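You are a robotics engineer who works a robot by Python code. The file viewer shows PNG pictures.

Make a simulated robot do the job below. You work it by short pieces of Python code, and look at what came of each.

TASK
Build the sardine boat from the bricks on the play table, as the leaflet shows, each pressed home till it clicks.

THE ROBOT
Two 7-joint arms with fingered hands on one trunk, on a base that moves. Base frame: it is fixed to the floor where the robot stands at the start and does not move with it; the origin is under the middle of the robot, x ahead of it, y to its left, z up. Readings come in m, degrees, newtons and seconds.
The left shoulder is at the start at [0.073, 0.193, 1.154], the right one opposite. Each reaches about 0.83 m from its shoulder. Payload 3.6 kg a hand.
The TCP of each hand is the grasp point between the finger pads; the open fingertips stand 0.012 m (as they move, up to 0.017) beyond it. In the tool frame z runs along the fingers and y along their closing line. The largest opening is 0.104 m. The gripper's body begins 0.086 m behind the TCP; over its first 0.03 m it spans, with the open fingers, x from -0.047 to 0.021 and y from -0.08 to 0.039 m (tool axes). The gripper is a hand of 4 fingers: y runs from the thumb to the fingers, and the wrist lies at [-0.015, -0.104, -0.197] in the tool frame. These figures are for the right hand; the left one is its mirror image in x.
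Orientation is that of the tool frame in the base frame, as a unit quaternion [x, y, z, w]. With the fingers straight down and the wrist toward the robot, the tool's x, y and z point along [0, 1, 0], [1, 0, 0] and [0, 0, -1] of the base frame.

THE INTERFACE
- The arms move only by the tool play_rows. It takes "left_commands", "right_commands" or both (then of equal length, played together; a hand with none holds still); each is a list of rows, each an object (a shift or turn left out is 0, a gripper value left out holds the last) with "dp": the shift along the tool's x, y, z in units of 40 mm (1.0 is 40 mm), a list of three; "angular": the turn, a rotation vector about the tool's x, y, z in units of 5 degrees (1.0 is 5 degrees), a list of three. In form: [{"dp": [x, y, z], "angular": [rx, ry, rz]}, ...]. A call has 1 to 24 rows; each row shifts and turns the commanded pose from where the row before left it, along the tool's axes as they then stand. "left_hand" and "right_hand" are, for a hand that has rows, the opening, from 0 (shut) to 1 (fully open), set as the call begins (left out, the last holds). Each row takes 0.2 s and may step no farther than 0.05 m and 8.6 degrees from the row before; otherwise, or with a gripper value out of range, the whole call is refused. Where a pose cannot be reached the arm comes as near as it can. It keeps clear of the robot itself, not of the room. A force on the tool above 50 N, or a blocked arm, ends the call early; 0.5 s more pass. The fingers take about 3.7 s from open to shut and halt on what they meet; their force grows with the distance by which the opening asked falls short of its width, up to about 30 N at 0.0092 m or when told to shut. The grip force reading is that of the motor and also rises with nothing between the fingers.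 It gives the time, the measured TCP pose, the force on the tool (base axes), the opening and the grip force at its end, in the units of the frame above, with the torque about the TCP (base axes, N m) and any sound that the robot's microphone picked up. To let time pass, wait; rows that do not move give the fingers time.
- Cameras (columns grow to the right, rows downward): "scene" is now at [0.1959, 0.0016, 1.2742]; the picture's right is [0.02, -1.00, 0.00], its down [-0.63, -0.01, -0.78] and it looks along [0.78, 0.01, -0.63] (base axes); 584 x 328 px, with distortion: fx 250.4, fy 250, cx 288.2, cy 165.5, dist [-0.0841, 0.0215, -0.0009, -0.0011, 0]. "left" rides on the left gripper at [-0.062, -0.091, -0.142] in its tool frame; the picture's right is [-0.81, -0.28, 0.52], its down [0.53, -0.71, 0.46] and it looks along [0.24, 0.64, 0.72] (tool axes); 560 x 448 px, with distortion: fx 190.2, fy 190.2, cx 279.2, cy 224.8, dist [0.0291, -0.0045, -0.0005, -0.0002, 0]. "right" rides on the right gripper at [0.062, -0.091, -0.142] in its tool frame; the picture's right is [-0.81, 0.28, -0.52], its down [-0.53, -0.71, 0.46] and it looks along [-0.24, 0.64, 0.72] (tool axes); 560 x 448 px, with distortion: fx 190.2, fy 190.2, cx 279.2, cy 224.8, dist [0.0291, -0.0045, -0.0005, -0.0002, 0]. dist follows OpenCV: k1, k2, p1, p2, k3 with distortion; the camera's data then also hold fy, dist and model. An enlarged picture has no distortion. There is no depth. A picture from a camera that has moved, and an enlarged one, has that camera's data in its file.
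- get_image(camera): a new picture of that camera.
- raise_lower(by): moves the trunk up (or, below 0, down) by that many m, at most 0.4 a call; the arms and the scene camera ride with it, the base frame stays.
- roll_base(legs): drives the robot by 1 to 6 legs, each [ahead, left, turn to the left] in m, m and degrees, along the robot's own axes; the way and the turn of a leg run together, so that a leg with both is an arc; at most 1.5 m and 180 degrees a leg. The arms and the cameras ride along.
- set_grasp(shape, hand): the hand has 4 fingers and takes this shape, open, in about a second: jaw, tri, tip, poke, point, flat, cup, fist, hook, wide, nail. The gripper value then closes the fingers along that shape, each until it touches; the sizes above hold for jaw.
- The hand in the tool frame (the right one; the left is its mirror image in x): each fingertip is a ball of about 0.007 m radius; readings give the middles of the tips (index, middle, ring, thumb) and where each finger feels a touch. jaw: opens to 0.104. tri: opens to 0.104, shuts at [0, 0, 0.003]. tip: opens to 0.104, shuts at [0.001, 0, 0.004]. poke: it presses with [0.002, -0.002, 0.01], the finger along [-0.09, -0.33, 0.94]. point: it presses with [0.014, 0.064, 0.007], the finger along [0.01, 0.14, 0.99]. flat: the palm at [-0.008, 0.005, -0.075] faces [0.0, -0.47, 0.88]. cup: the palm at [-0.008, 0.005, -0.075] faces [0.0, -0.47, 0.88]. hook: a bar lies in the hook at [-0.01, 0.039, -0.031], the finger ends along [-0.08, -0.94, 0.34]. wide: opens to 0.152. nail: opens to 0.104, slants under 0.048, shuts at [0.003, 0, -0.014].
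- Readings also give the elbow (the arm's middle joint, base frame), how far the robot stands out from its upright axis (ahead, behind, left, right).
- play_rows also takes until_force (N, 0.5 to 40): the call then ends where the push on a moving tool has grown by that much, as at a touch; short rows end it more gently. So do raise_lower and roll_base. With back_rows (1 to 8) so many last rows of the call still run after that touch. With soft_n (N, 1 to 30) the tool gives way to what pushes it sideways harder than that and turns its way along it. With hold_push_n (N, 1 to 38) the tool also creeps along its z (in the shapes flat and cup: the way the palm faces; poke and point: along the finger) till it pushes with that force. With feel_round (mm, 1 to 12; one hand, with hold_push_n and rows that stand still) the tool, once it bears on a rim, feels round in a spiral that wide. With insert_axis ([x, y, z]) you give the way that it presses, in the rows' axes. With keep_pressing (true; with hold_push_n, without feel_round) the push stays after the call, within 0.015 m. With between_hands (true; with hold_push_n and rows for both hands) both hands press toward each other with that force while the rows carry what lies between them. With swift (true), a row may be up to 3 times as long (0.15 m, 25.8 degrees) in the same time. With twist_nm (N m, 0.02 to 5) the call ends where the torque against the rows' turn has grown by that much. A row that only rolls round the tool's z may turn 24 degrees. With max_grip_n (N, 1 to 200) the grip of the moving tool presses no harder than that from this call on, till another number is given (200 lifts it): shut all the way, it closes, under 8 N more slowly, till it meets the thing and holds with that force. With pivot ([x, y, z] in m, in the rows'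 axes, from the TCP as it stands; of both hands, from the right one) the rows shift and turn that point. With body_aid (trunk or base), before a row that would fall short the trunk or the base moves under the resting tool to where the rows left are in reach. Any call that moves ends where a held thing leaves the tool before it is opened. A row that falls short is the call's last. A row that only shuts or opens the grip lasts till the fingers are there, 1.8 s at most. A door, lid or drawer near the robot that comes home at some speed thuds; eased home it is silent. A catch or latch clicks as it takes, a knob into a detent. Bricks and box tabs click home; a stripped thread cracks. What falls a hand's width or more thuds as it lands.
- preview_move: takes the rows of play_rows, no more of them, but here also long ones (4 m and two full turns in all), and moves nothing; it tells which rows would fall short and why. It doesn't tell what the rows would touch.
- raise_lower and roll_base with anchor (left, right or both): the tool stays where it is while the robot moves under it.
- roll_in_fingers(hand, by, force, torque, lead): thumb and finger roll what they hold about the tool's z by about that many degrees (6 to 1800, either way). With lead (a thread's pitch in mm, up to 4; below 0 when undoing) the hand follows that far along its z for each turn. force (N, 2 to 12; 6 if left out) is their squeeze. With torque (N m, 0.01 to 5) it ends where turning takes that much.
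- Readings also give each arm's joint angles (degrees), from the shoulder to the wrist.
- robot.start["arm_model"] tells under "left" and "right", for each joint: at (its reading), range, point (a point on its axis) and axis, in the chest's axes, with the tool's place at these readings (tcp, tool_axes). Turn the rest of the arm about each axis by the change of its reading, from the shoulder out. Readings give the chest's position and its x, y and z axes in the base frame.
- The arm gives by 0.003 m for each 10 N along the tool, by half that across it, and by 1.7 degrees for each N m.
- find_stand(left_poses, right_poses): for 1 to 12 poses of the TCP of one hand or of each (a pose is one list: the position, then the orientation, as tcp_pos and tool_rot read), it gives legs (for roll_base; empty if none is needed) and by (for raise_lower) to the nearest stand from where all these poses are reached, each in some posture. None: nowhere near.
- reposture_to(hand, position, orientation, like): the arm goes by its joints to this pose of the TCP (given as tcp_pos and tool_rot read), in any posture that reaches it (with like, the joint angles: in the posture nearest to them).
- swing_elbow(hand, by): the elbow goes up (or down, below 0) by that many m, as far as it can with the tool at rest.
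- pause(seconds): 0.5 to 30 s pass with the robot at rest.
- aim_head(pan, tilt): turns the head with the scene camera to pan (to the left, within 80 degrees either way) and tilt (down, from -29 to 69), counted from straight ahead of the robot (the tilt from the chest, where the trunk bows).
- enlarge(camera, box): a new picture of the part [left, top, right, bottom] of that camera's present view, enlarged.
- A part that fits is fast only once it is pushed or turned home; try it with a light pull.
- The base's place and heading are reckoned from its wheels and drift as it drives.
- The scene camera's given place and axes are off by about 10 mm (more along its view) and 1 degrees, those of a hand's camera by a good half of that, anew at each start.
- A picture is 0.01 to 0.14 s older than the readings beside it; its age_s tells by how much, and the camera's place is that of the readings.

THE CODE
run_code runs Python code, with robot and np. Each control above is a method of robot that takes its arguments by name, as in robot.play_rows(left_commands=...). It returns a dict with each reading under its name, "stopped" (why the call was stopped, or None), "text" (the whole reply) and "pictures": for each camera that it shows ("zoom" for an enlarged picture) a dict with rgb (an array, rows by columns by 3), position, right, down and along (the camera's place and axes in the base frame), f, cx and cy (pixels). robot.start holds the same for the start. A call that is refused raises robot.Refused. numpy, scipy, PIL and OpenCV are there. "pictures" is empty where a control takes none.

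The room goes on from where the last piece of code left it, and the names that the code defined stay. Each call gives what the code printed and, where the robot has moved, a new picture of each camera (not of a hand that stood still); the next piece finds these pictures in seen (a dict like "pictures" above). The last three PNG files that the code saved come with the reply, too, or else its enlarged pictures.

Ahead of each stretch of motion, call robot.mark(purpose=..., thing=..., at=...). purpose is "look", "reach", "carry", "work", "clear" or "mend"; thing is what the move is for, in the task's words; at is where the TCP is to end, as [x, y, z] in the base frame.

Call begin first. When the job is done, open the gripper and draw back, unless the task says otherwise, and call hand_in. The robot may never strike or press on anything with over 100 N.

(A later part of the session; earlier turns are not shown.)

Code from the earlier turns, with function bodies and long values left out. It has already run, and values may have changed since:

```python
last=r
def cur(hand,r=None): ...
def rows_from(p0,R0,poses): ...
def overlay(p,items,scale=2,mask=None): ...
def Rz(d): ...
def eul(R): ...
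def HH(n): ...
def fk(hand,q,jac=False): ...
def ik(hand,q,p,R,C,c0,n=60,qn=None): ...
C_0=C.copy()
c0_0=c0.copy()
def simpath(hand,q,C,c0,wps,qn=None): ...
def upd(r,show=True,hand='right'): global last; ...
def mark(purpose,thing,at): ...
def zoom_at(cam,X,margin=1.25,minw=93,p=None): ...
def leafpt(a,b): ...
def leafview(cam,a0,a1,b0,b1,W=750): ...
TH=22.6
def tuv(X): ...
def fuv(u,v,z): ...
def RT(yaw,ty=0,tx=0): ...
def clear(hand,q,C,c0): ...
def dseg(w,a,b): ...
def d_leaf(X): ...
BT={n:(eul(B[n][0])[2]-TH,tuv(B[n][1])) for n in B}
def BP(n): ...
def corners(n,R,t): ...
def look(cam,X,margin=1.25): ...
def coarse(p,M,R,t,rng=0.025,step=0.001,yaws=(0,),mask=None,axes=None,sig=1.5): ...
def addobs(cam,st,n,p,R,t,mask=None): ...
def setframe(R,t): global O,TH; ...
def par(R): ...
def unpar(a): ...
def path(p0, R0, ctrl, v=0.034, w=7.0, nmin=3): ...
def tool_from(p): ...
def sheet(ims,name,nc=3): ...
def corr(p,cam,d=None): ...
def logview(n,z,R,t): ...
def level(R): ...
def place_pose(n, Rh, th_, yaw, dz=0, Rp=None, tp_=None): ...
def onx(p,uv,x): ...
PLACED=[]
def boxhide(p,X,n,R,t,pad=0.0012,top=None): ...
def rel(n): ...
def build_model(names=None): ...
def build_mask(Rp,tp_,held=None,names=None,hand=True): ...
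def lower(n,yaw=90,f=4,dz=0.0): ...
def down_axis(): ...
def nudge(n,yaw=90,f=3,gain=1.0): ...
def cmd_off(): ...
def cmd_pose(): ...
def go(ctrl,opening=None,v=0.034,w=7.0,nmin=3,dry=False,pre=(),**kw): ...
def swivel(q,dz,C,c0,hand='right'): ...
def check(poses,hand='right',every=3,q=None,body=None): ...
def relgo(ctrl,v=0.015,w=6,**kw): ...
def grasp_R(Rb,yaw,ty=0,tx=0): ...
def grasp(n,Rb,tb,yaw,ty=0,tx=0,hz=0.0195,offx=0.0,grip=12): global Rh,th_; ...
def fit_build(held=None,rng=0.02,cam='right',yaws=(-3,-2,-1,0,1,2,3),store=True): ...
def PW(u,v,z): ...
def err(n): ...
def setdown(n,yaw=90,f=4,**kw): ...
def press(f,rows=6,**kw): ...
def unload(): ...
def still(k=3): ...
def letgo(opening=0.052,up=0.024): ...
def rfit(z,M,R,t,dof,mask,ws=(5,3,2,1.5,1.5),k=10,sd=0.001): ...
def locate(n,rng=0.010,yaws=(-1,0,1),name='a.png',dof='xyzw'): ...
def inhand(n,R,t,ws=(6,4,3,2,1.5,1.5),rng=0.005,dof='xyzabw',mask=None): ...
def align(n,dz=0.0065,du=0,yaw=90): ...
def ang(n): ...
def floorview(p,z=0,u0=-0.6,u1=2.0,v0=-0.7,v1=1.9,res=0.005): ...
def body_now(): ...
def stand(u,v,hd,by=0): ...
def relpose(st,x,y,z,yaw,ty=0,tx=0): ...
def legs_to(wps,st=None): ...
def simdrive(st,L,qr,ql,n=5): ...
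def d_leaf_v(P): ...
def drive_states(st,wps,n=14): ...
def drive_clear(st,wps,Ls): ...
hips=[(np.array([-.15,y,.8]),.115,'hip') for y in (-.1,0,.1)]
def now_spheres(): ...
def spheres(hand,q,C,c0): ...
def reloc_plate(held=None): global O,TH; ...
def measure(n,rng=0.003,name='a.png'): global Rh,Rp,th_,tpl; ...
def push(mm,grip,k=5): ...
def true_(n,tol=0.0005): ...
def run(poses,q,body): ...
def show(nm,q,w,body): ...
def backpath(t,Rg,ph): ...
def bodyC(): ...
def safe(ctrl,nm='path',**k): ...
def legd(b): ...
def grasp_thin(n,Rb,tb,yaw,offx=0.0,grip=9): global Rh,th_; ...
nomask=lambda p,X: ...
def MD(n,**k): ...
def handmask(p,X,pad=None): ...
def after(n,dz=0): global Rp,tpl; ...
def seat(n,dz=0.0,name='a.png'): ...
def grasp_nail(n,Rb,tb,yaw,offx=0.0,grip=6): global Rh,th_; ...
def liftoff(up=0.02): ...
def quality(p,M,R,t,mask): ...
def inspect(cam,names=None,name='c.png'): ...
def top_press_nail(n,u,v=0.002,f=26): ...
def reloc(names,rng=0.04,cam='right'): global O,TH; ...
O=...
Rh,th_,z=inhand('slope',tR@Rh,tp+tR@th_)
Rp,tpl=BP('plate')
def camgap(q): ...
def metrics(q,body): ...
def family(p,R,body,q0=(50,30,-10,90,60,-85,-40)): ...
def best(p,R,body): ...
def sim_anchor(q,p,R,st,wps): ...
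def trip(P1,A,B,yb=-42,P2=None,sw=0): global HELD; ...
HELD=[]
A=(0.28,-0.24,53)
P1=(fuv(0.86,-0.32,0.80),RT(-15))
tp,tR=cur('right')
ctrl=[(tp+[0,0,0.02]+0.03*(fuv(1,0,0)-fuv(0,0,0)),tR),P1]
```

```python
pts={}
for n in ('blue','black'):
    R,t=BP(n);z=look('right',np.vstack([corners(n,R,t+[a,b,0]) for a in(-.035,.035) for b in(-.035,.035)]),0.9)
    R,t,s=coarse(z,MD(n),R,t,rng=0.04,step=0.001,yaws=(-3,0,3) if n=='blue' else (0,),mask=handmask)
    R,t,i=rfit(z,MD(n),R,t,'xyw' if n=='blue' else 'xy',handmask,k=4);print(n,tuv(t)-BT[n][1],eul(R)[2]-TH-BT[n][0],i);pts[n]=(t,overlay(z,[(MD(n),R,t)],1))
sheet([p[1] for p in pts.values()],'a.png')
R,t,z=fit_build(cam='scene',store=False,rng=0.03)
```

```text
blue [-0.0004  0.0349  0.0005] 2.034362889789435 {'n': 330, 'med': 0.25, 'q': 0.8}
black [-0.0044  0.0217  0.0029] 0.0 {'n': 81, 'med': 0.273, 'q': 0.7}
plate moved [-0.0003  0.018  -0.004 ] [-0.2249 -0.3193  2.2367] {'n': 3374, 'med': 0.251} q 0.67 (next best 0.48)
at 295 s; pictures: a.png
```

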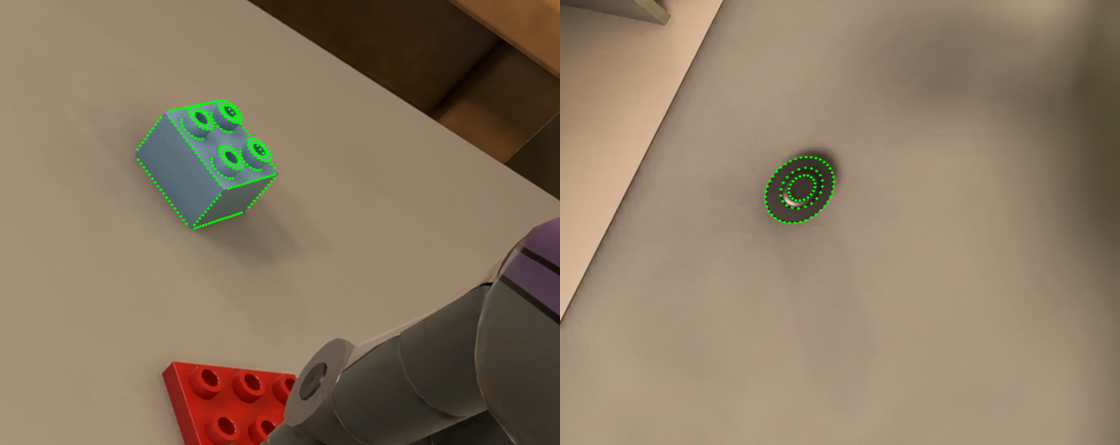

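```python
A_=np.array([BT[n][1][:2] for n in pts]);B_=np.array([pts[n][0][:2] for n in pts])
TH=TH+2.15;O=np.r_[B_.mean(0)-Rz(TH)[:2,:2]@A_.mean(0),O[2]];print(body_now(),tuv(cur('right')[0]))
Rb,tb=BP('blue');Rg=grasp_R(Rb,-42);ph=tb+[0,0,0.05]
ctrl=[(ph+[0,0,0.025],Rg),(ph,Rg)]
ok=safe(ctrl+[(tb+[0,0,0.015],Rg)]);go(ctrl+[(tb+[0,0,0.015],Rg)],dry=True)
if ok:
    mark('reach','blue 2x2 brick',tb+[0,0,0.017])
    r=go(ctrl);Rb,tb=locate('blue')
```

```text
(np.float64(0.2788382242559647), np.float64(-0.24561677942982407), np.float64(53.84486302147348)) [ 0.8616 -0.3112  0.8007]
  path     wall 0.071 leaf 0.058 err -0.0000 minq2 28 pitch-left 24 elbow-left 20 [ 55.  46.  15.  43.  -2. -67.  62.] [ 0.732 -0.336  0.977]
2 [ 0.93  -0.321  0.799] [ 12.  34.  37. 112.   9. -91.  53.] err 0.0000 elbow [ 0.598 -0.449  0.91 ] wall 0.091 elbow leaf 0.060 cam
5 [ 1.022 -0.334  0.797] [ 29.  42.  30.  87.   6. -87.  57.] err 0.0000 elbow [ 0.669 -0.408  0.934] wall 0.132 elbow leaf 0.077 cam
8 [ 1.102 -0.345  0.776] [ 53.  47.  17.  51.  -0. -74.  61.] err 0.0000 elbow [ 0.731 -0.348  0.979] wall 0.192 elbow leaf 0.091 fore
10 [ 1.102 -0.345  0.739] [ 55.  46.  15.  43.  -2. -67.  62.] err 0.0000 elbow [ 0.732 -0.336  0.977] wall 0.197 knuckle leaf 0.089 fore
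11 every row is in reach
t 297.6 stop None uvz [ 1.1013 -0.3462  0.7748] yaw -38.7 F [0.2, -0.5, 0.1] T [-0.02, -0.05, -0.01] open 0.0514 grip 0.0
  q [53.1, 46.5, 18.8, 51.2, -1.7, -74.1, 59.9] elbow [ 0.7328 -0.3449  0.9777] wall 0.194 elbow leaf 0.090 fore
   {"right joints allow a turn about the tool's z of": [20.0, -80.0], 'stops so far': 1}
blue [ 1.1041 -0.3439  0.7234] diff [ 0.0021  0.0011 -0.0003] yaw 47.89 {'n': 312, 'med': 0.263, 'q': 0.67}
at 298 s; pictures: scene, right, a.png
```

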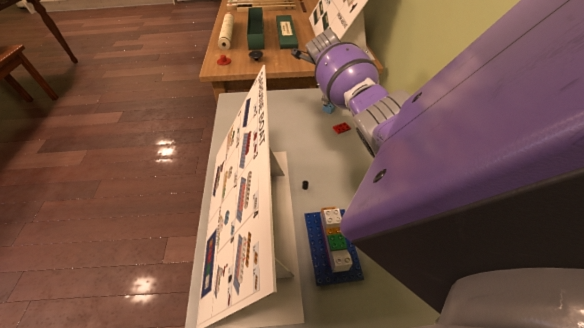

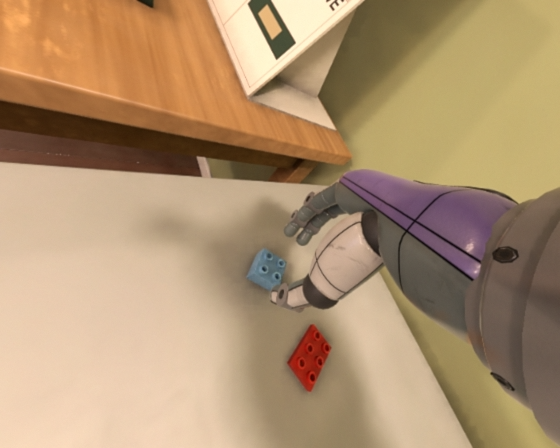

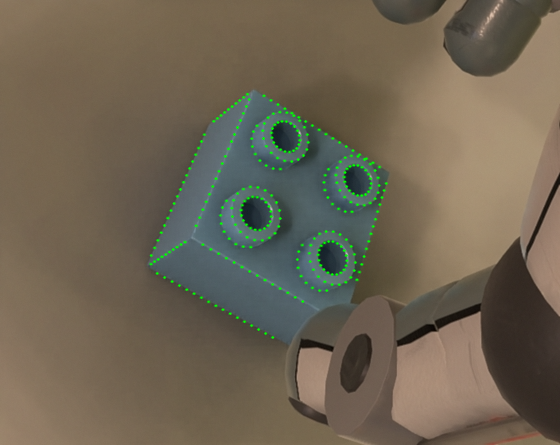

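```python
Rr,tr=locate('red23',name='b.png')
grasp('blue',Rb,tb,-42,hz=0.0168,grip=12)
```

```text
red23 [ 1.0101 -0.3665  0.7227] diff [ 0.0021  0.0005 -0.001 ] yaw 112.66 {'n': 443, 'med': 0.248, 'q': 0.82}
t 298.8 stop None uvz [ 1.106  -0.344   0.7393] yaw -39.2 F [-0.1, 0.4, -0.6] T [-0.03, -0.01, 0.0] open 0.0514 grip 0.1
  q [57.5, 45.3, 16.4, 40.2, -3.9, -65.9, 61.8] elbow [ 0.7382 -0.3293  0.9787] wall 0.198 knuckle leaf 0.086 fore
   {"right joints allow a turn about the tool's z of": [10.0, -70.0], 'stops so far': 1}
blue in hand [-0.001  -0.0019  0.0162] world tilt/yaw [ 0.      0.     48.0147] {'n': 239, 'med': 0.248, 'q': 0.67}
left to go [-0.0022 -0.0004  0.0006]
t 300.6 stop None uvz [ 1.1041 -0.3425  0.7404] yaw -39.2 F [0.2, 0.4, 0.4] T [0.01, 0.03, 0.0] open 0.0257 grip 11.7
  q [56.3, 45.1, 16.8, 42.2, -3.6, -67.0, 62.0] elbow [ 0.7348 -0.3339  0.9762] wall 0.199 knuckle leaf 0.086 fore
   {'left_mean force': [0.0, -0.14, 0.16], 'right_mean force': [0.15, 0.25, 0.17], 'right_touch': [[0.0095, 0.014, 0.0033], [-0.0076, 0.0128, 0.0034], None, [-0.0005, -0.0188, 0.0026]], "right joints allow a turn about the tool's z of": [10.0, -70.0], 'stops so far': 1}
[[0.008, 0.0182, 0.0039], [-0.0088, 0.0176, 0.0038], [-0.0246, -0.0067, -0.0602], [-0.0002, -0.0228, 0.0034]]
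blue in hand [ 0.0008 -0.0026  0.0164] world tilt/yaw [ 0.1773 -1.2117 45.1617] {'n': 207, 'med': 0.257, 'q': 0.69}
at 301 s; pictures: scene, right, b.png, a.png
```

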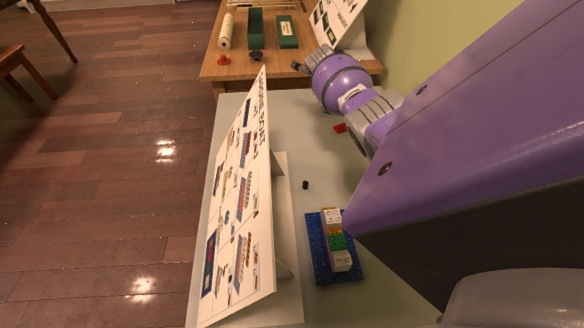

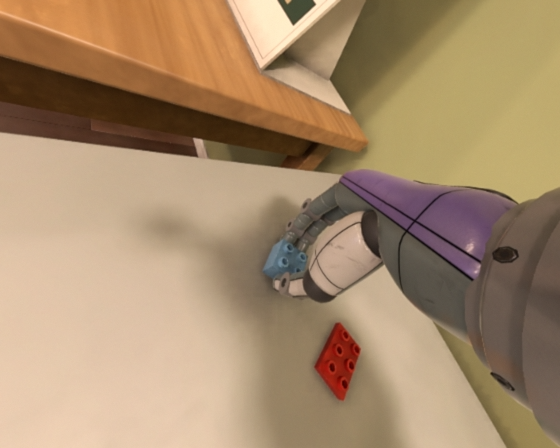

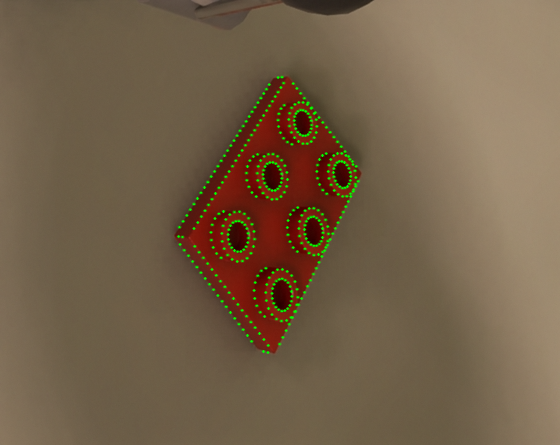

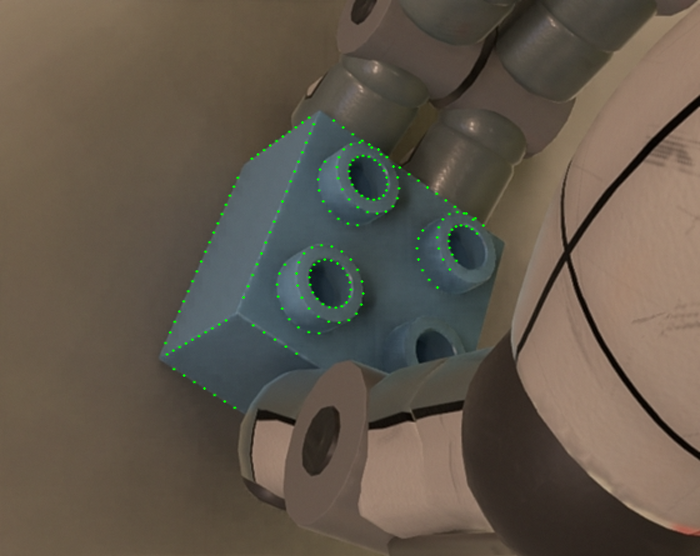

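```python
BT['red23']=(112.66,np.r_[1.009,-0.3668,BT['red23'][1][2]])
HELD=[(th_,0.025)];B=(0.222,-0.17,48)
pc,Rcm=cmd_pose();P2=(fuv(1.0,-0.345,0.82),RT(0))
ctrl=[(pc+[0,0,0.07],Rcm),P2];pre=[(pc+[0,0,0.008],Rcm)]
mark('carry','blue 2x2 brick',place_pose('blue',Rh,th_,90,0)[0])
if safe(ctrl):
    r=go(ctrl,pre=pre)
    dc=drive_clear(body_now(),[B],now_spheres());print(dc,min(legd(b) for b in drive_states(body_now(),[B])))
    if not r['stopped'] and dc.min()>0.04:
        r=upd(robot.roll_base(legs=legs_to([B])));print(body_now())
        R,t,z=fit_build(cam='scene',store=False,rng=0.03)
```

```text
path     wall 0.076 leaf 0.087 err -0.0000 minq2 43 pitch-left 36 elbow-left 48 [ 12.  43.  45.  96.  29. -75.  25.] [ 0.636 -0.464  0.944]
t 303.1 stop None uvz [ 0.9988 -0.3438  0.8212] yaw 3.1 F [-0.2, -0.4, 1.2] T [0.0, -0.01, 0.02] open 0.0256 grip 12.1
  q [11.9, 43.0, 44.4, 96.3, 29.2, -74.9, 26.0] elbow [ 0.6348 -0.4654  0.943 ] wall 0.074 elbow leaf 0.102 cam
   {'right_touch': [[0.0096, 0.0143, 0.0036], [-0.0085, 0.013, 0.0041], None, [0.0004, -0.0183, 0.0039]], "right joints allow a turn about the tool's z of": [130.0, -100.0], 'stops so far': 1}
[0.0938 0.0573 0.4923] 0.3005643575313467
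t 304.8 stop None uvz [ 0.9289 -0.3431  0.8206] yaw -2.8 F [0.3, -0.8, -0.1] T [0.0, 0.0, -0.01] open 0.0256 grip 11.6
  q [12.0, 43.0, 44.4, 96.2, 29.2, -75.0, 26.1] elbow [ 0.5558 -0.4277  0.9449] wall 0.113 elbow leaf 0.093 cam
   {'right_touch': [[0.0097, 0.0138, 0.004], [-0.0078, 0.0126, 0.0037], None, [-0.0001, -0.018, 0.0026]], 'stops so far': 1}
(np.float64(0.221372085387567), np.float64(-0.16382055162219203), np.float64(48.244863021473485))
plate moved [ 0.0024 -0.0007 -0.0034] [-0.2225 -0.3285 -0.0828] {'n': 3197, 'med': 0.25} q 0.65 (next best 0.45)
at 305 s; pictures: scene, right, left, 1020_zoom.png
```

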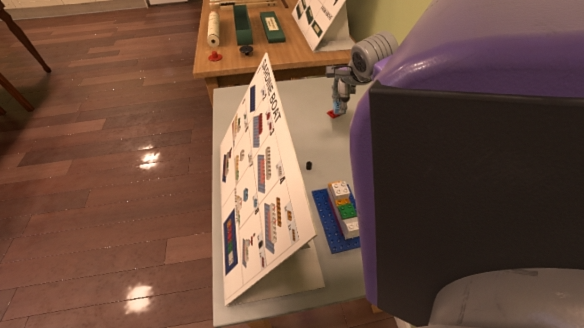

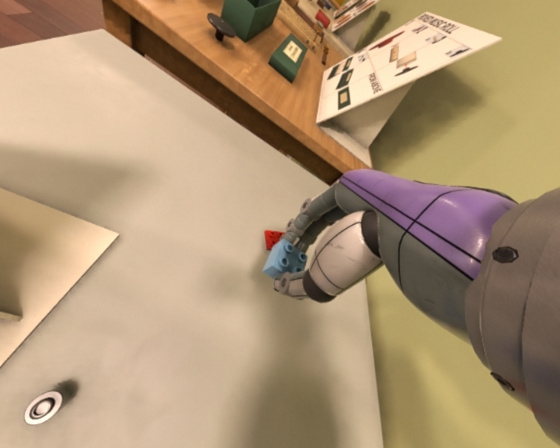

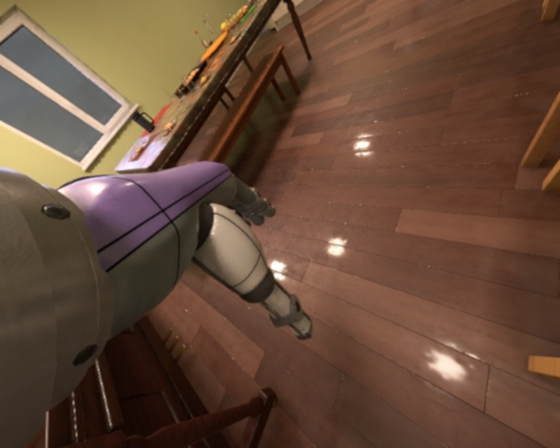

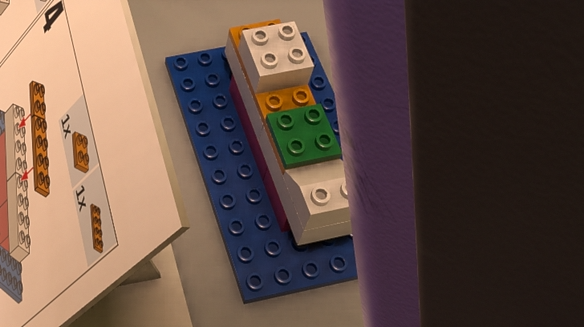

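```python
tp,tR=cur('right');Rh,th_,z=inhand('blue',tR@Rh,tp+tR@th_)
pe,Rt=place_pose('blue',Rh,th_,90,0.013)
for via in [None,(fuv(0.80,-0.275,0.845),RT(40)),(fuv(0.78,-0.27,0.845),RT(30)),(fuv(0.82,-0.27,0.845),RT(70))]:
    ctrl=([via] if via else [])+[(pe+[0,0,0.022],Rt),(pe,Rt)]
    safe(ctrl)
go(ctrl,dry=True)
```

```text
blue in hand [ 0.0008 -0.0026  0.0162] world tilt/yaw [-0.0976 -0.8021 81.3767] {'n': 213, 'med': 0.247, 'q': 0.74}
  path     wall 0.039 leaf 0.089 err -0.0000 minq2 34 pitch-left 32 elbow-left 21 [-19.  34.  55. 123.  90. -83. -62.] [ 0.442 -0.501  0.981]
  path     wall 0.039 leaf 0.084 err -0.0000 minq2 34 pitch-left 31 elbow-left 20 [-19.  34.  55. 123.  90. -83. -62.] [ 0.442 -0.5    0.979]
  path     wall 0.036 leaf 0.087 err -0.0000 minq2 32 pitch-left 33 elbow-left 18 [-20.  35.  55. 123.  90. -82. -62.] [ 0.443 -0.504  0.985]
  path     wall 0.046 leaf 0.074 err -0.0000 minq2 32 pitch-left 29 elbow-left 21 [-17.  32.  55. 123.  88. -86. -62.] [ 0.44  -0.493  0.97 ]
2 [ 0.906 -0.329  0.825] [  6.  43.  48. 100.  40. -72.  13.] err 0.0000 elbow [ 0.538 -0.443  0.949] wall 0.097 elbow leaf 0.101 cam
5 [ 0.874 -0.31   0.832] [ -0.  42.  52. 103.  56. -71.  -7.] err 0.0000 elbow [ 0.523 -0.461  0.959] wall 0.079 elbow leaf 0.118 cam
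8 [ 0.837 -0.292  0.838] [ -4.  43.  54. 105.  71. -73. -26.] err 0.0000 elbow [ 0.515 -0.472  0.968] wall 0.068 elbow leaf 0.087 tips
11 [ 0.791 -0.275  0.843] [ -8.  43.  55. 109.  82. -79. -43.] err 0.0000 elbow [ 0.507 -0.481  0.975] wall 0.059 elbow leaf 0.075 tips
14 [ 0.707 -0.268  0.843] [-14.  37.  57. 120.  89. -86. -56.] err 0.0000 elbow [ 0.464 -0.492  0.974] wall 0.048 elbow leaf 0.086 knuckle
16 [ 0.676 -0.268  0.823] [-17.  33.  55. 123.  88. -86. -62.] err 0.0000 elbow [ 0.44  -0.493  0.97 ] wall 0.047 elbow leaf 0.089 tips
17 every row is in reach
at 305 s; pictures: scene, 1023_zoom.png
```

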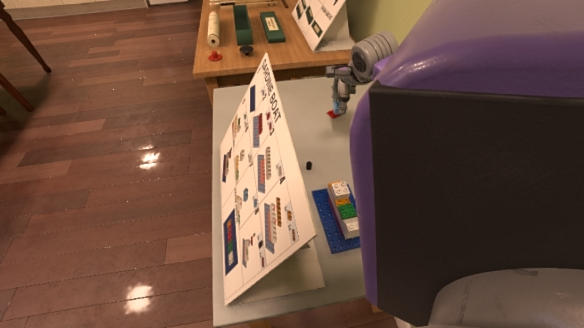

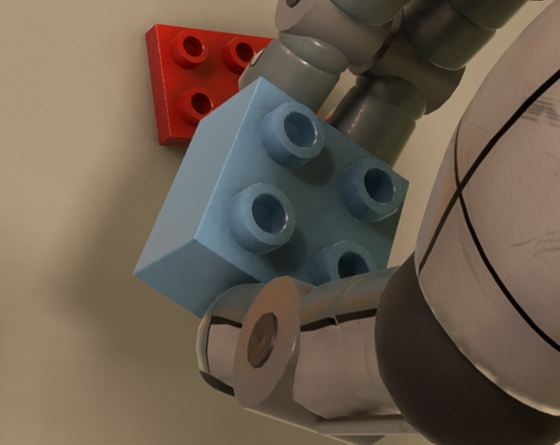

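```python
r=go(ctrl);measure('blue')
```

```text
t 308.7 stop None uvz [ 0.6736 -0.2688  0.8236] yaw 97.7 F [-0.1, 0.6, 0.3] T [-0.03, -0.01, -0.01] open 0.0256 grip 11.5
  q [-16.9, 32.0, 55.7, 122.7, 88.5, -85.7, -62.3] elbow [ 0.4356 -0.4931  0.9685] wall 0.047 elbow leaf 0.090 tips
   {'right_touch': [[0.0089, 0.0141, 0.0046], [-0.0087, 0.0127, 0.0041], None, [-0.0002, -0.0174, 0.0032]], "right joints allow a turn about the tool's z of": [60.0, -170.0], 'stops so far': 1}
plate moved [ 0.0013 -0.0013  0.0002] [-0.1679  0.2339 -0.133 ] {'n': 2609, 'med': 0.252} q 0.71 (next best 0.47)
blue in hand [ 0.0008 -0.0028  0.0161] world tilt/yaw [  -0.1469    0.0523 -178.457 ] {'n': 214, 'med': 0.243, 'q': 0.81}
>> brick minus its place (mm) [-4.2374  0.1816 13.0431] deg [-0.3163  0.2851 -0.3709]
at 309 s; pictures: scene, right, a.png
```

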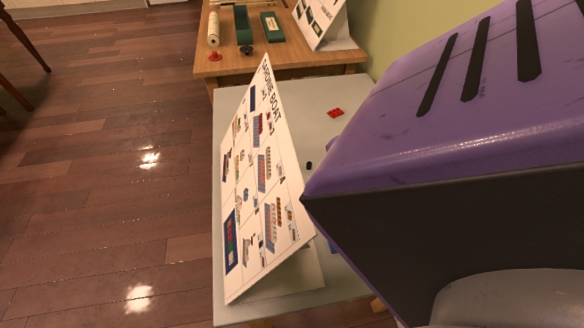

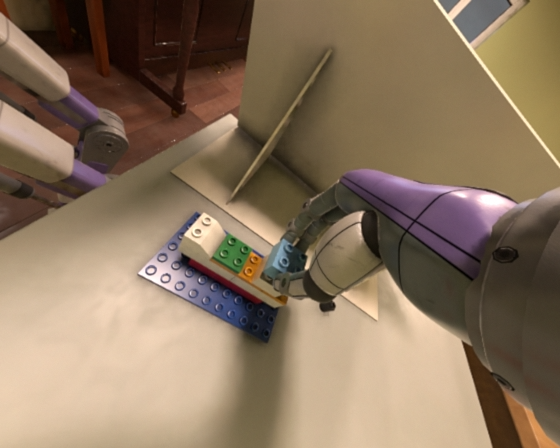

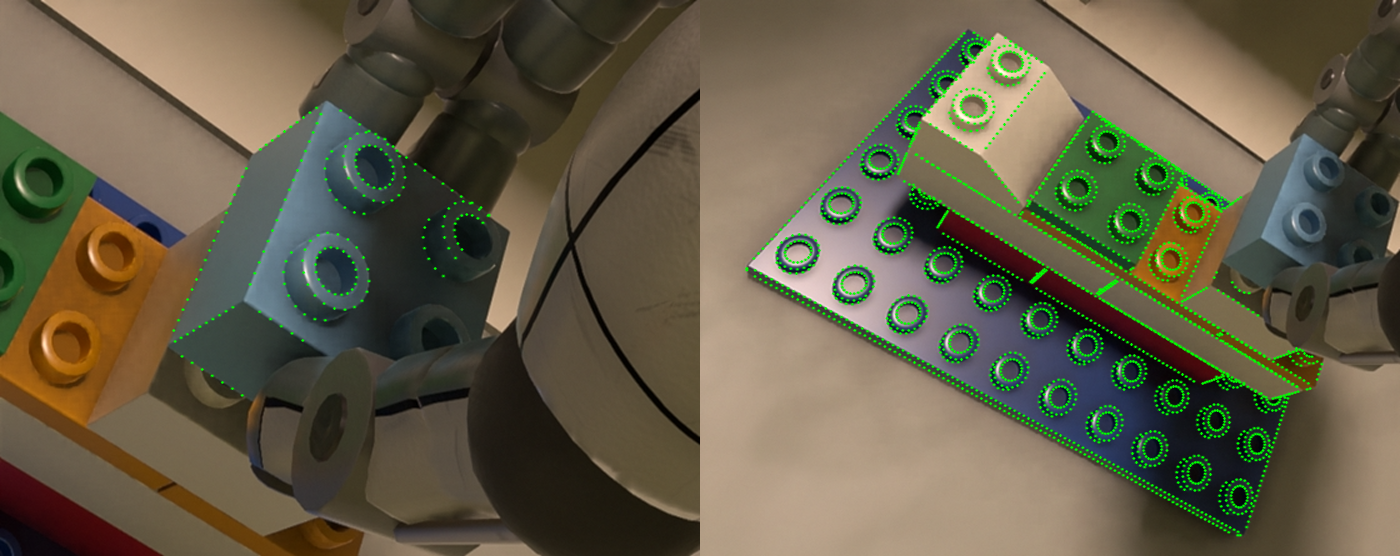

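```python
align('blue',dz=0.0068)
if np.abs(err('blue')[:2]).max()<0.0016:
    r=setdown('blue',f=4);measure('blue');print(true_('blue'),err('blue'))
```

```text
t 309.4 stop None uvz [ 0.68   -0.2672  0.8169] yaw 98.1 F [-0.1, 0.1, -0.5] T [0.01, 0.03, 0.03] open 0.0256 grip 12.0
  q [-16.2, 33.0, 54.2, 121.2, 87.9, -85.4, -63.0] elbow [ 0.4433 -0.4913  0.9673] wall 0.048 elbow leaf 0.091 tips
   {'right_touch': [[0.0084, 0.0136, 0.0042], [-0.0077, 0.0131, 0.0044], None, [0.0, -0.0176, 0.0039]], "right joints allow a turn about the tool's z of": [70.0, -170.0], 'stops so far': 1}
plate moved [ 0.0015  0.0012 -0.0004] [-0.153   0.1321 -0.0166] {'n': 2575, 'med': 0.252} q 0.71 (next best 0.47)
blue in hand [ 0.0009 -0.0027  0.0162] world tilt/yaw [   0.3108   -0.1089 -177.9318] {'n': 214, 'med': 0.244, 'q': 0.8}
>> brick minus its place (mm) [0.7748 0.3264 6.7862] deg [0.1582 0.0237 0.1717]
t 310.5 stop None uvz [ 0.6782 -0.2689  0.8127] yaw 98.1 F [-0.1, -0.1, 5.1] T [-0.01, -0.05, 0.0] open 0.0249 grip 12.0
  q [-16.3, 32.5, 54.0, 121.2, 87.6, -85.1, -63.5] elbow [ 0.4401 -0.4922  0.9685] wall 0.048 elbow leaf 0.090 tips
   {'left_mean force': [-0.14, 0.08, 0.54], 'right_mean force': [-0.08, -0.15, 1.71], 'right_touch': [[0.0111, 0.0146, 0.0042], [-0.0078, 0.0126, 0.0038], None, [0.0006, -0.0181, 0.0033]], "right joints allow a turn about the tool's z of": [70.0, -170.0], 'stops so far': 1}
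plate moved [-0.0002 -0.0009 -0.0018] [-0.1219 -0.0031 -0.0144] {'n': 2517, 'med': 0.252} q 0.71 (next best 0.48)
blue in hand [ 0.0014 -0.0029  0.0158] world tilt/yaw [   0.3746    0.4712 -178.6366] {'n': 214, 'med': 0.251, 'q': 0.77}
>> brick minus its place (mm) [-1.166  -0.5423  4.4583] deg [ 0.2527  0.4669 -0.5197]
False [-0.0011 -0.0003  0.0045]
at 310 s; pictures: scene, right, a.png
```

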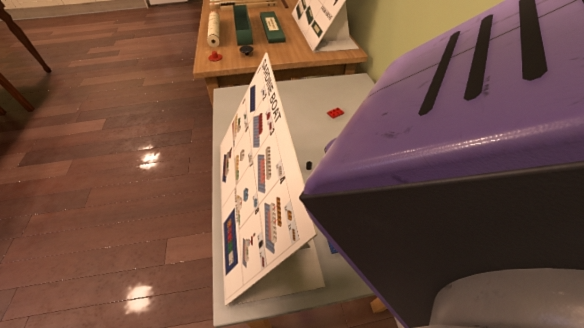

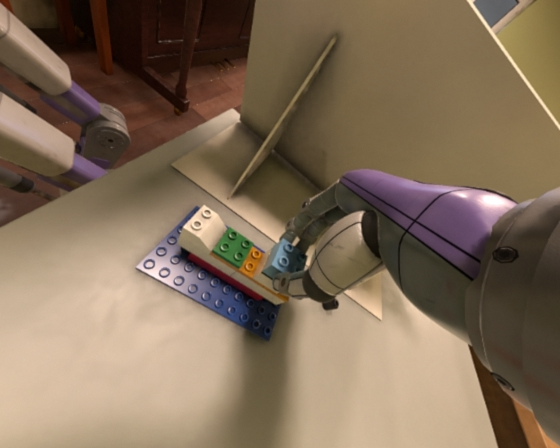

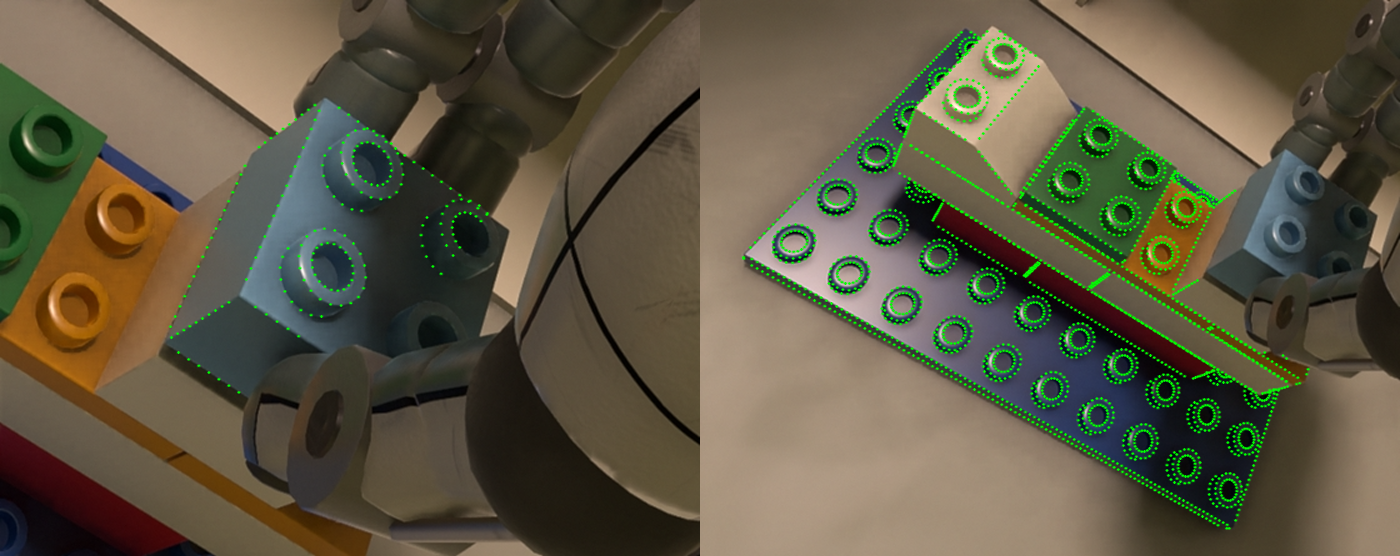

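```python
def nudge(n,lift=0.0013,gain=1.0,back=0.0016):
    pc,Rcm=cmd_pose();e=err(n);d=-gain*(Rp@np.r_[e[:2],0]);Rn=Rz(-ang(n)[2]*0.7)@Rcm
    poses=[(pc+0.4*d+[0,0,lift],Rn),(pc+d+[0,0,lift],Rn),(pc+d+[0,0,lift-back],Rn)]
    r=upd(robot.play_rows(right_commands=rows_from(pc,Rcm,poses)));measure(n);print(true_(n),err(n));return r
r=nudge('blue')
```

```text
t 311.4 stop None uvz [ 0.6788 -0.2677  0.8122] yaw 98.1 F [-1.9, -1.1, 4.3] T [-0.02, 0.04, 0.0] open 0.0249 grip 11.7
  q [-16.1, 32.8, 53.7, 120.8, 87.5, -85.0, -63.5] elbow [ 0.4434 -0.4913  0.9708] wall 0.049 elbow leaf 0.091 tips
   {'right_touch': [[0.0101, 0.0142, 0.0043], [-0.0075, 0.0131, 0.0048], None, [0.0003, -0.0186, 0.0025]], "right joints allow a turn about the tool's z of": [70.0, -170.0], 'stops so far': 1}
plate moved [-0.0011  0.001  -0.0007] [-0.0509  0.0707 -0.1367] {'n': 2514, 'med': 0.252} q 0.71 (next best 0.48)
blue in hand [ 0.0016 -0.0028  0.016 ] world tilt/yaw [   0.7887   -0.9988 -178.6701] {'n': 214, 'med': 0.242, 'q': 0.79}
>> brick minus its place (mm) [ 0.1433 -0.1471  3.6017] deg [ 0.7373 -0.9284 -0.4146]
True [0.0002 0.0001 0.0036]
at 311 s; pictures: scene, a.png
```

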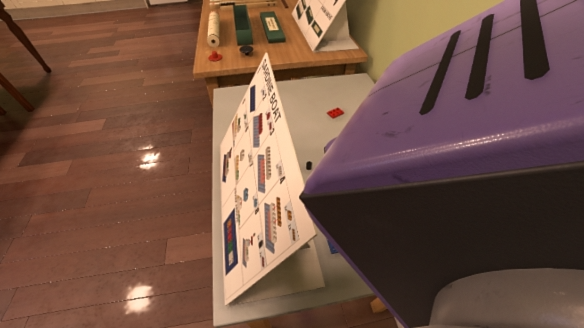

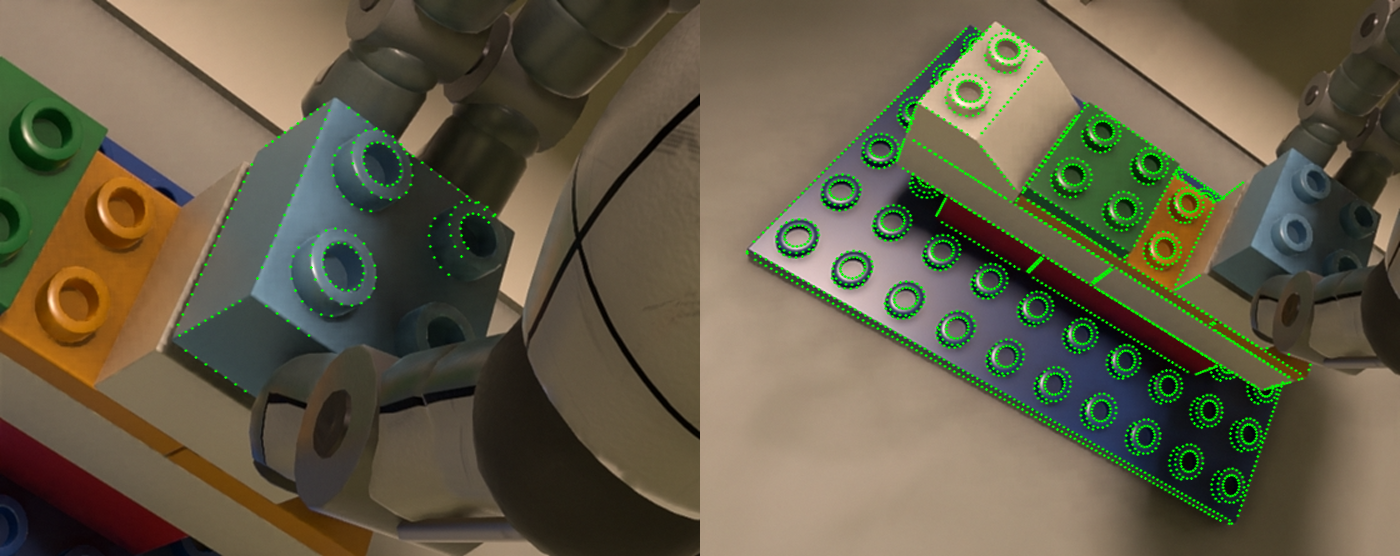

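```python
mark('work','blue 2x2 brick',place_pose('blue',Rh,th_,90,0,Rp,tpl)[0])
r=press(26,7,max_grip_n=24);measure('blue',name='b.png')
if r.get('heard')=='click':
    mark('clear','blue 2x2 brick',cur('right')[0]+[0,0,0.03])
    unload();r=letgo(0.052,0.03)
    HELD=[];PLACED.append('blue');after('blue')
```

```text
t 312.9 stop None uvz [ 0.6798 -0.2664  0.808 ] yaw 98.4 F [0.4, -2.5, 23.3] T [-0.11, -0.03, -0.05] open 0.0239 grip 24.4
  q [-15.8, 32.7, 52.7, 119.9, 87.3, -84.3, -64.5] elbow [ 0.4438 -0.4872  0.9692] wall 0.051 elbow leaf 0.088 tips
   {'left_mean force': [0.1, -0.04, -0.16], 'right_mean force': [-1.09, -2.42, 17.47], 'right_touch': [[0.0094, 0.0131, 0.0032], [-0.0072, 0.0118, 0.0037], None, [0.001, -0.0196, 0.0028]], "right joints allow a turn about the tool's z of": [80.0, -170.0], 'heard': 'click', 'stops so far': 1}
[[0.0091, 0.0175, 0.0032], [-0.008, 0.0167, 0.0031], [-0.0249, -0.0033, -0.0659], [0.001, -0.0249, 0.003]]
plate moved [0.001  0.0001 0.0016] [-0.1664  0.0925  0.0956] {'n': 2488, 'med': 0.251} q 0.71 (next best 0.48)
blue in hand [ 0.0015 -0.0035  0.0135] world tilt/yaw [  -0.1917    0.2147 -178.5473] {'n': 215, 'med': 0.251, 'q': 0.79}
>> brick minus its place (mm) [ 0.3238  0.1621 -0.0675] deg [-0.3587  0.306  -0.3892]
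t 313.6 stop None uvz [ 0.6801 -0.2668  0.8096] yaw 98.1 F [-0.1, -0.7, 1.2] T [-0.05, 0.01, -0.06] open 0.0224 grip 23.8
  q [-16.0, 32.6, 53.0, 120.5, 87.3, -84.4, -64.0] elbow [ 0.44   -0.4898  0.9666] wall 0.050 elbow leaf 0.089 tips
   {'right_touch': [[0.009, 0.0135, 0.0025], [-0.0068, 0.0123, 0.0025], None, [0.002, -0.019, 0.003]], "right joints allow a turn about the tool's z of": [70.0, -170.0], 'stops so far': 1}
t 316.2 stop None uvz [ 0.6797 -0.2672  0.8407] yaw 98.1 F [-0.5, -0.3, 0.3] T [-0.01, 0.01, -0.01] open 0.0514 grip 0.0
  q [-16.9, 34.4, 57.6, 123.0, 90.5, -87.1, -60.5] elbow [ 0.447  -0.4943  0.9756] wall 0.044 elbow leaf 0.088 knuckle
   {"right joints allow a turn about the tool's z of": [60.0, -200.0], 'stops so far': 1}
plate moved [-0.0008 -0.0001  0.0025] [-0.1685  0.2325  0.3962] {'n': 2698, 'med': 0.251} q 0.70 (next best 0.48)
>> blue on grid: height (mm) 0.09 slope up toward +u,+v (deg) [-0.25  0.21] {'n': 302, 'med': 0.28} q 0.70
at 316 s; pictures: scene, right, b.png, a.png
```

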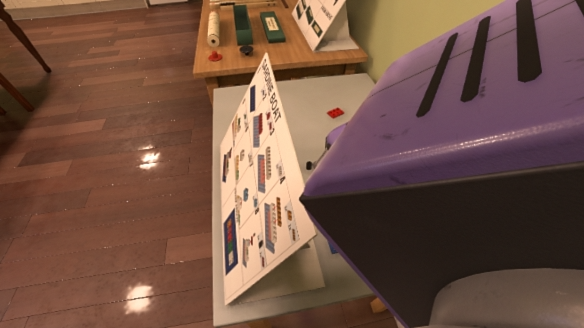

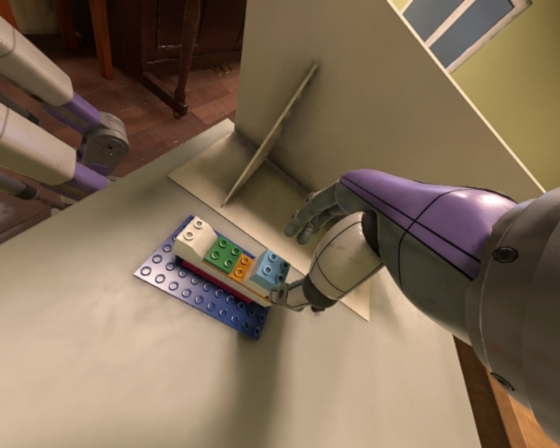

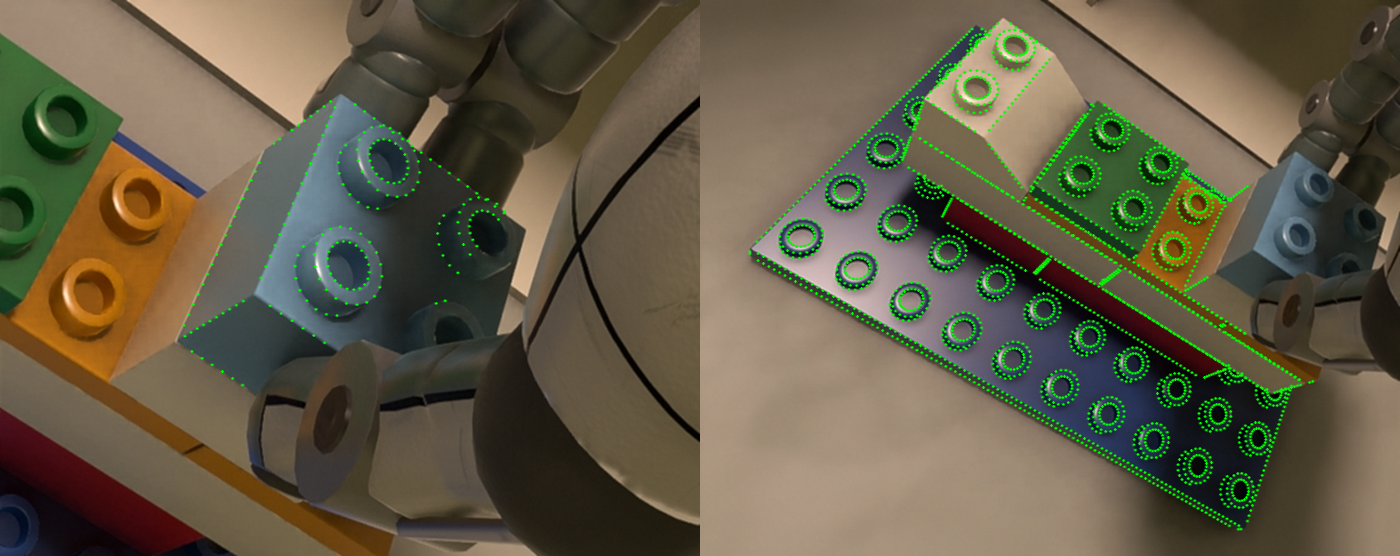

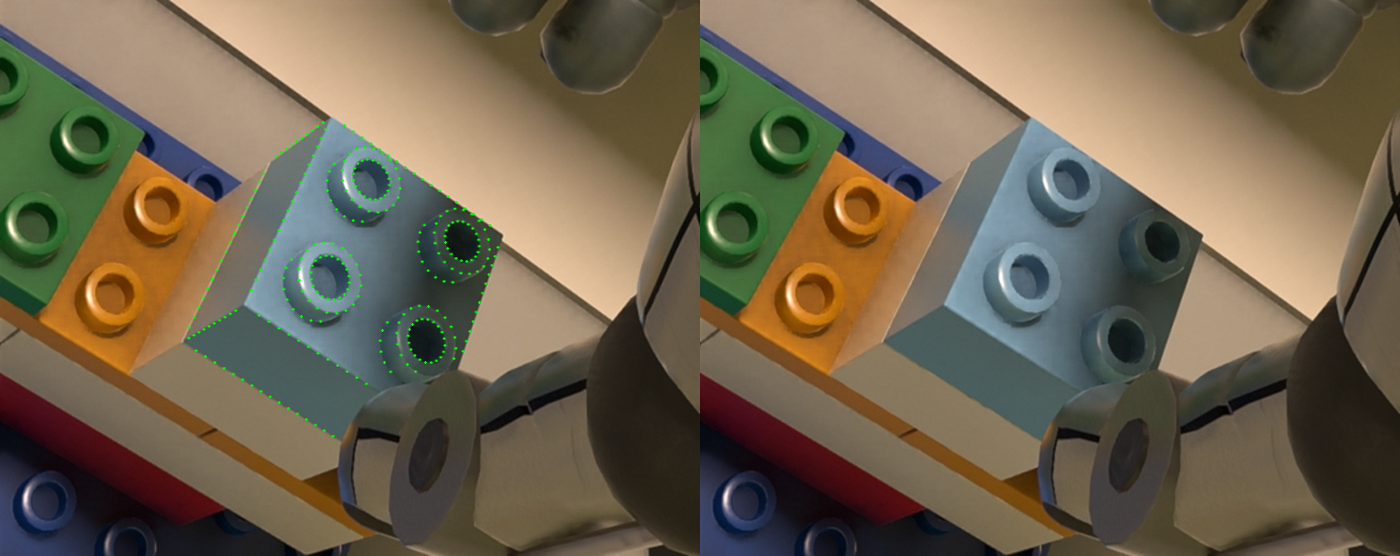

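```python
Rb,tb=BP('red23');Rg=grasp_R(Rb,22.6);pg=tb-0.0075*Rg[:,0];ph=pg+[0,0,0.05];tp,tR=cur('right')
ctrl=[(tp+[0,0,0.012]+0.06*(fuv(1,0,0)-fuv(0,0,0)),tR),(ph+[0,0,0.05]-0.03*(fuv(1,0,0)-fuv(0,0,0)),Rg),(ph,Rg)]
ok=safe(ctrl+[(pg-[0,0,0.008],Rg)]);go(ctrl+[(pg-[0,0,0.008],Rg)],dry=True)
```

```text
path     wall 0.045 leaf 0.085 err -0.0000 minq2 36 pitch-left 28 elbow-left 23 [ 41.  56.  19.  32.  70. -47. -42.] [ 0.65  -0.373  0.997]
2 [ 0.751 -0.279  0.845] [-11.  42.  57. 111.  90. -85. -57.] err 0.0000 elbow [ 0.495 -0.489  0.982] wall 0.051 elbow leaf 0.095 knuckle
5 [ 0.835 -0.309  0.841] [ -6.  47.  55.  97.  84. -78. -47.] err 0.0000 elbow [ 0.529 -0.479  0.987] wall 0.061 elbow leaf 0.099 tips
8 [ 0.905 -0.34   0.832] [  0.  52.  51.  85.  75. -69. -34.] err 0.0000 elbow [ 0.558 -0.467  0.994] wall 0.073 elbow leaf 0.133 upper
11 [ 0.981 -0.37   0.812] [ 13.  59.  39.  66.  67. -58. -21.] err 0.0000 elbow [ 0.604 -0.442  1.008] wall 0.098 elbow leaf 0.133 upper
14 [ 1.012 -0.374  0.729] [ 37.  57.  20.  37.  70. -48. -37.] err 0.0000 elbow [ 0.644 -0.384  0.998] wall 0.125 fore leaf 0.116 upper
15 [ 1.012 -0.374  0.716] [ 41.  56.  19.  32.  70. -47. -42.] err 0.0000 elbow [ 0.65  -0.373  0.997] wall 0.125 wrist leaf 0.114 upper
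16 every row is in reach
at 316 s; pictures: scene
```

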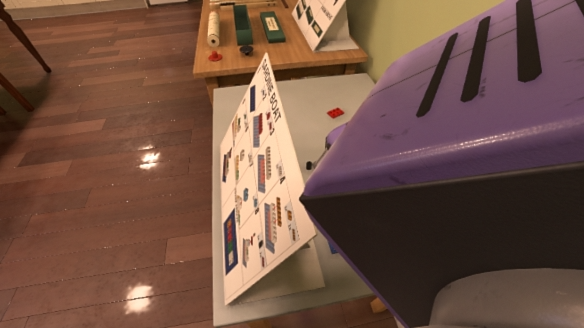

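```python
mark('reach','red 2x3 plate',pg)
r=upd(robot.set_grasp(shape='nail',hand='right'))
ph=pg+[0,0,0.022];tp,tR=cur('right')
ctrl=[(tp+[0,0,0.012]+0.06*(fuv(1,0,0)-fuv(0,0,0)),tR),(ph+[0,0,0.07]-0.03*(fuv(1,0,0)-fuv(0,0,0)),Rg),(ph,Rg)]
if not r['stopped'] and safe(ctrl):
    r=go(ctrl,opening=0.042);print(r['right_fingertips']);Rb,tb=locate('red23')
```

```text
t 317.1 stop None uvz [ 0.6797 -0.2671  0.8402] yaw 98.1 F [-1.0, -0.1, -0.1] T [-0.01, 0.01, 0.01] open 0.0973 grip 0.0
  q [-16.8, 34.4, 57.5, 122.9, 90.5, -87.1, -60.6] elbow [ 0.4475 -0.4943  0.9764] wall 0.044 elbow leaf 0.088 knuckle
   {'stops so far': 1}
  path     wall 0.045 leaf 0.085 err -0.0000 minq2 36 pitch-left 28 elbow-left 23 [ 34.  57.  23.  42.  68. -50. -34.] [ 0.64  -0.393  1.   ]
t 320.8 stop None uvz [ 1.0129 -0.3718  0.7458] yaw 26.1 F [-0.7, -0.3, 0.2] T [-0.01, 0.0, -0.01] open 0.0429 grip 0.1
  q [35.1, 57.0, 23.3, 41.3, 67.5, -50.5, -34.9] elbow [ 0.6423 -0.3914  1.0007] wall 0.122 fore leaf 0.118 upper
   {"right joints allow a turn about the tool's z of": [100.0, -10.0], 'stops so far': 1}
[[0.0011, 0.0279, -0.0144], [-0.0089, -0.0037, -0.047], [-0.0252, -0.007, -0.0555], [0.0009, -0.0285, -0.0146]]
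red23 [ 1.009  -0.3693  0.7237] diff [ 0.     -0.0025  0.    ] yaw 112.72 {'n': 359, 'med': 0.247, 'q': 0.77}
at 321 s; pictures: scene, right, a.png
```

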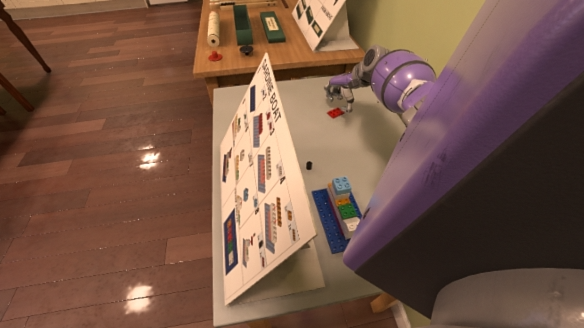

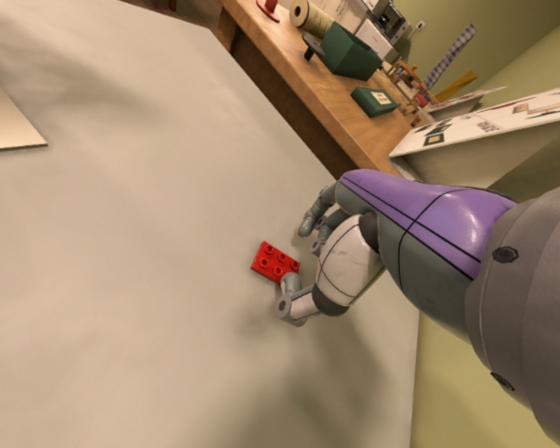

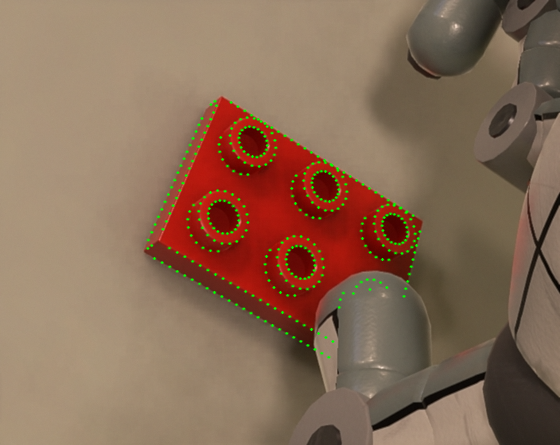

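```python
grasp_nail('red23',Rb,tb,22.6,offx=-0.0065,grip=6)
```

```text
t 322.0 stop None uvz [ 1.0112 -0.377   0.722 ] yaw 25.6 F [0.4, -0.2, 0.8] T [0.05, 0.01, 0.0] open 0.0429 grip 0.1
  q [39.6, 55.6, 21.8, 34.1, 67.8, -47.8, -40.5] elbow [ 0.6468 -0.3757  0.9968] wall 0.122 wrist leaf 0.114 upper
   {"right joints allow a turn about the tool's z of": [90.0, 0.0], 'stops so far': 1}
red23 in hand [ 0.0087  0.0017 -0.002 ] world tilt/yaw [ -0.0438  -0.2266 112.706 ] {'n': 412, 'med': 0.249, 'q': 0.76}
left to go [ 0.0001  0.0026 -0.0015]
t 323.0 stop None uvz [ 1.0119 -0.3741  0.7152] yaw 25.6 F [-0.2, -0.6, 4.3] T [0.02, -0.01, 0.01] open 0.0424 grip 0.1
  q [42.2, 55.2, 20.9, 31.2, 67.6, -47.0, -42.6] elbow [ 0.6507 -0.3686  0.9987] wall 0.125 wrist leaf 0.113 upper
   {'left_mean force': [0.0, -0.29, -0.21], 'right_mean force': [-0.18, -0.51, 2.33], 'right_touch': [[0.0052, 0.0244, -0.0068], None, None, [-0.0021, -0.0226, -0.0069]], "right joints allow a turn about the tool's z of": [0.0, 0.0], 'stops so far': 1}
[[0.0018, 0.0276, -0.0152], [-0.0089, -0.0037, -0.047], [-0.0252, -0.007, -0.0555], [0.0009, -0.0285, -0.0146]]
t 325.2 stop None uvz [ 1.0119 -0.3747  0.7156] yaw 25.6 F [-1.5, -0.5, 2.5] T [0.04, -0.02, 0.02] open 0.0268 grip 6.1
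  q [42.1, 55.2, 20.9, 31.3, 67.6, -47.1, -42.6] elbow [ 0.649  -0.3694  1.0004] wall 0.125 wrist leaf 0.113 upper
   {'left_mean force': [0.26, -0.08, -0.14], 'right_mean force': [-0.8, -0.35, 3.36], 'right_touch': [[0.0012, 0.0146, -0.0101], None, None, [-0.0007, -0.017, -0.0106]], "right joints allow a turn about the tool's z of": [0.0, 0.0], 'stops so far': 1}
[[0.003, 0.0205, -0.0139], [-0.0091, -0.0032, -0.0568], [-0.0239, -0.005, -0.064], [0.0022, -0.0222, -0.0143]]
red23 in hand [ 0.0072 -0.0012 -0.0074] world tilt/yaw [ -0.0258  -0.2683 113.197 ] {'n': 361, 'med': 0.248, 'q': 0.73}
at 325 s; pictures: scene, right, a.png
```

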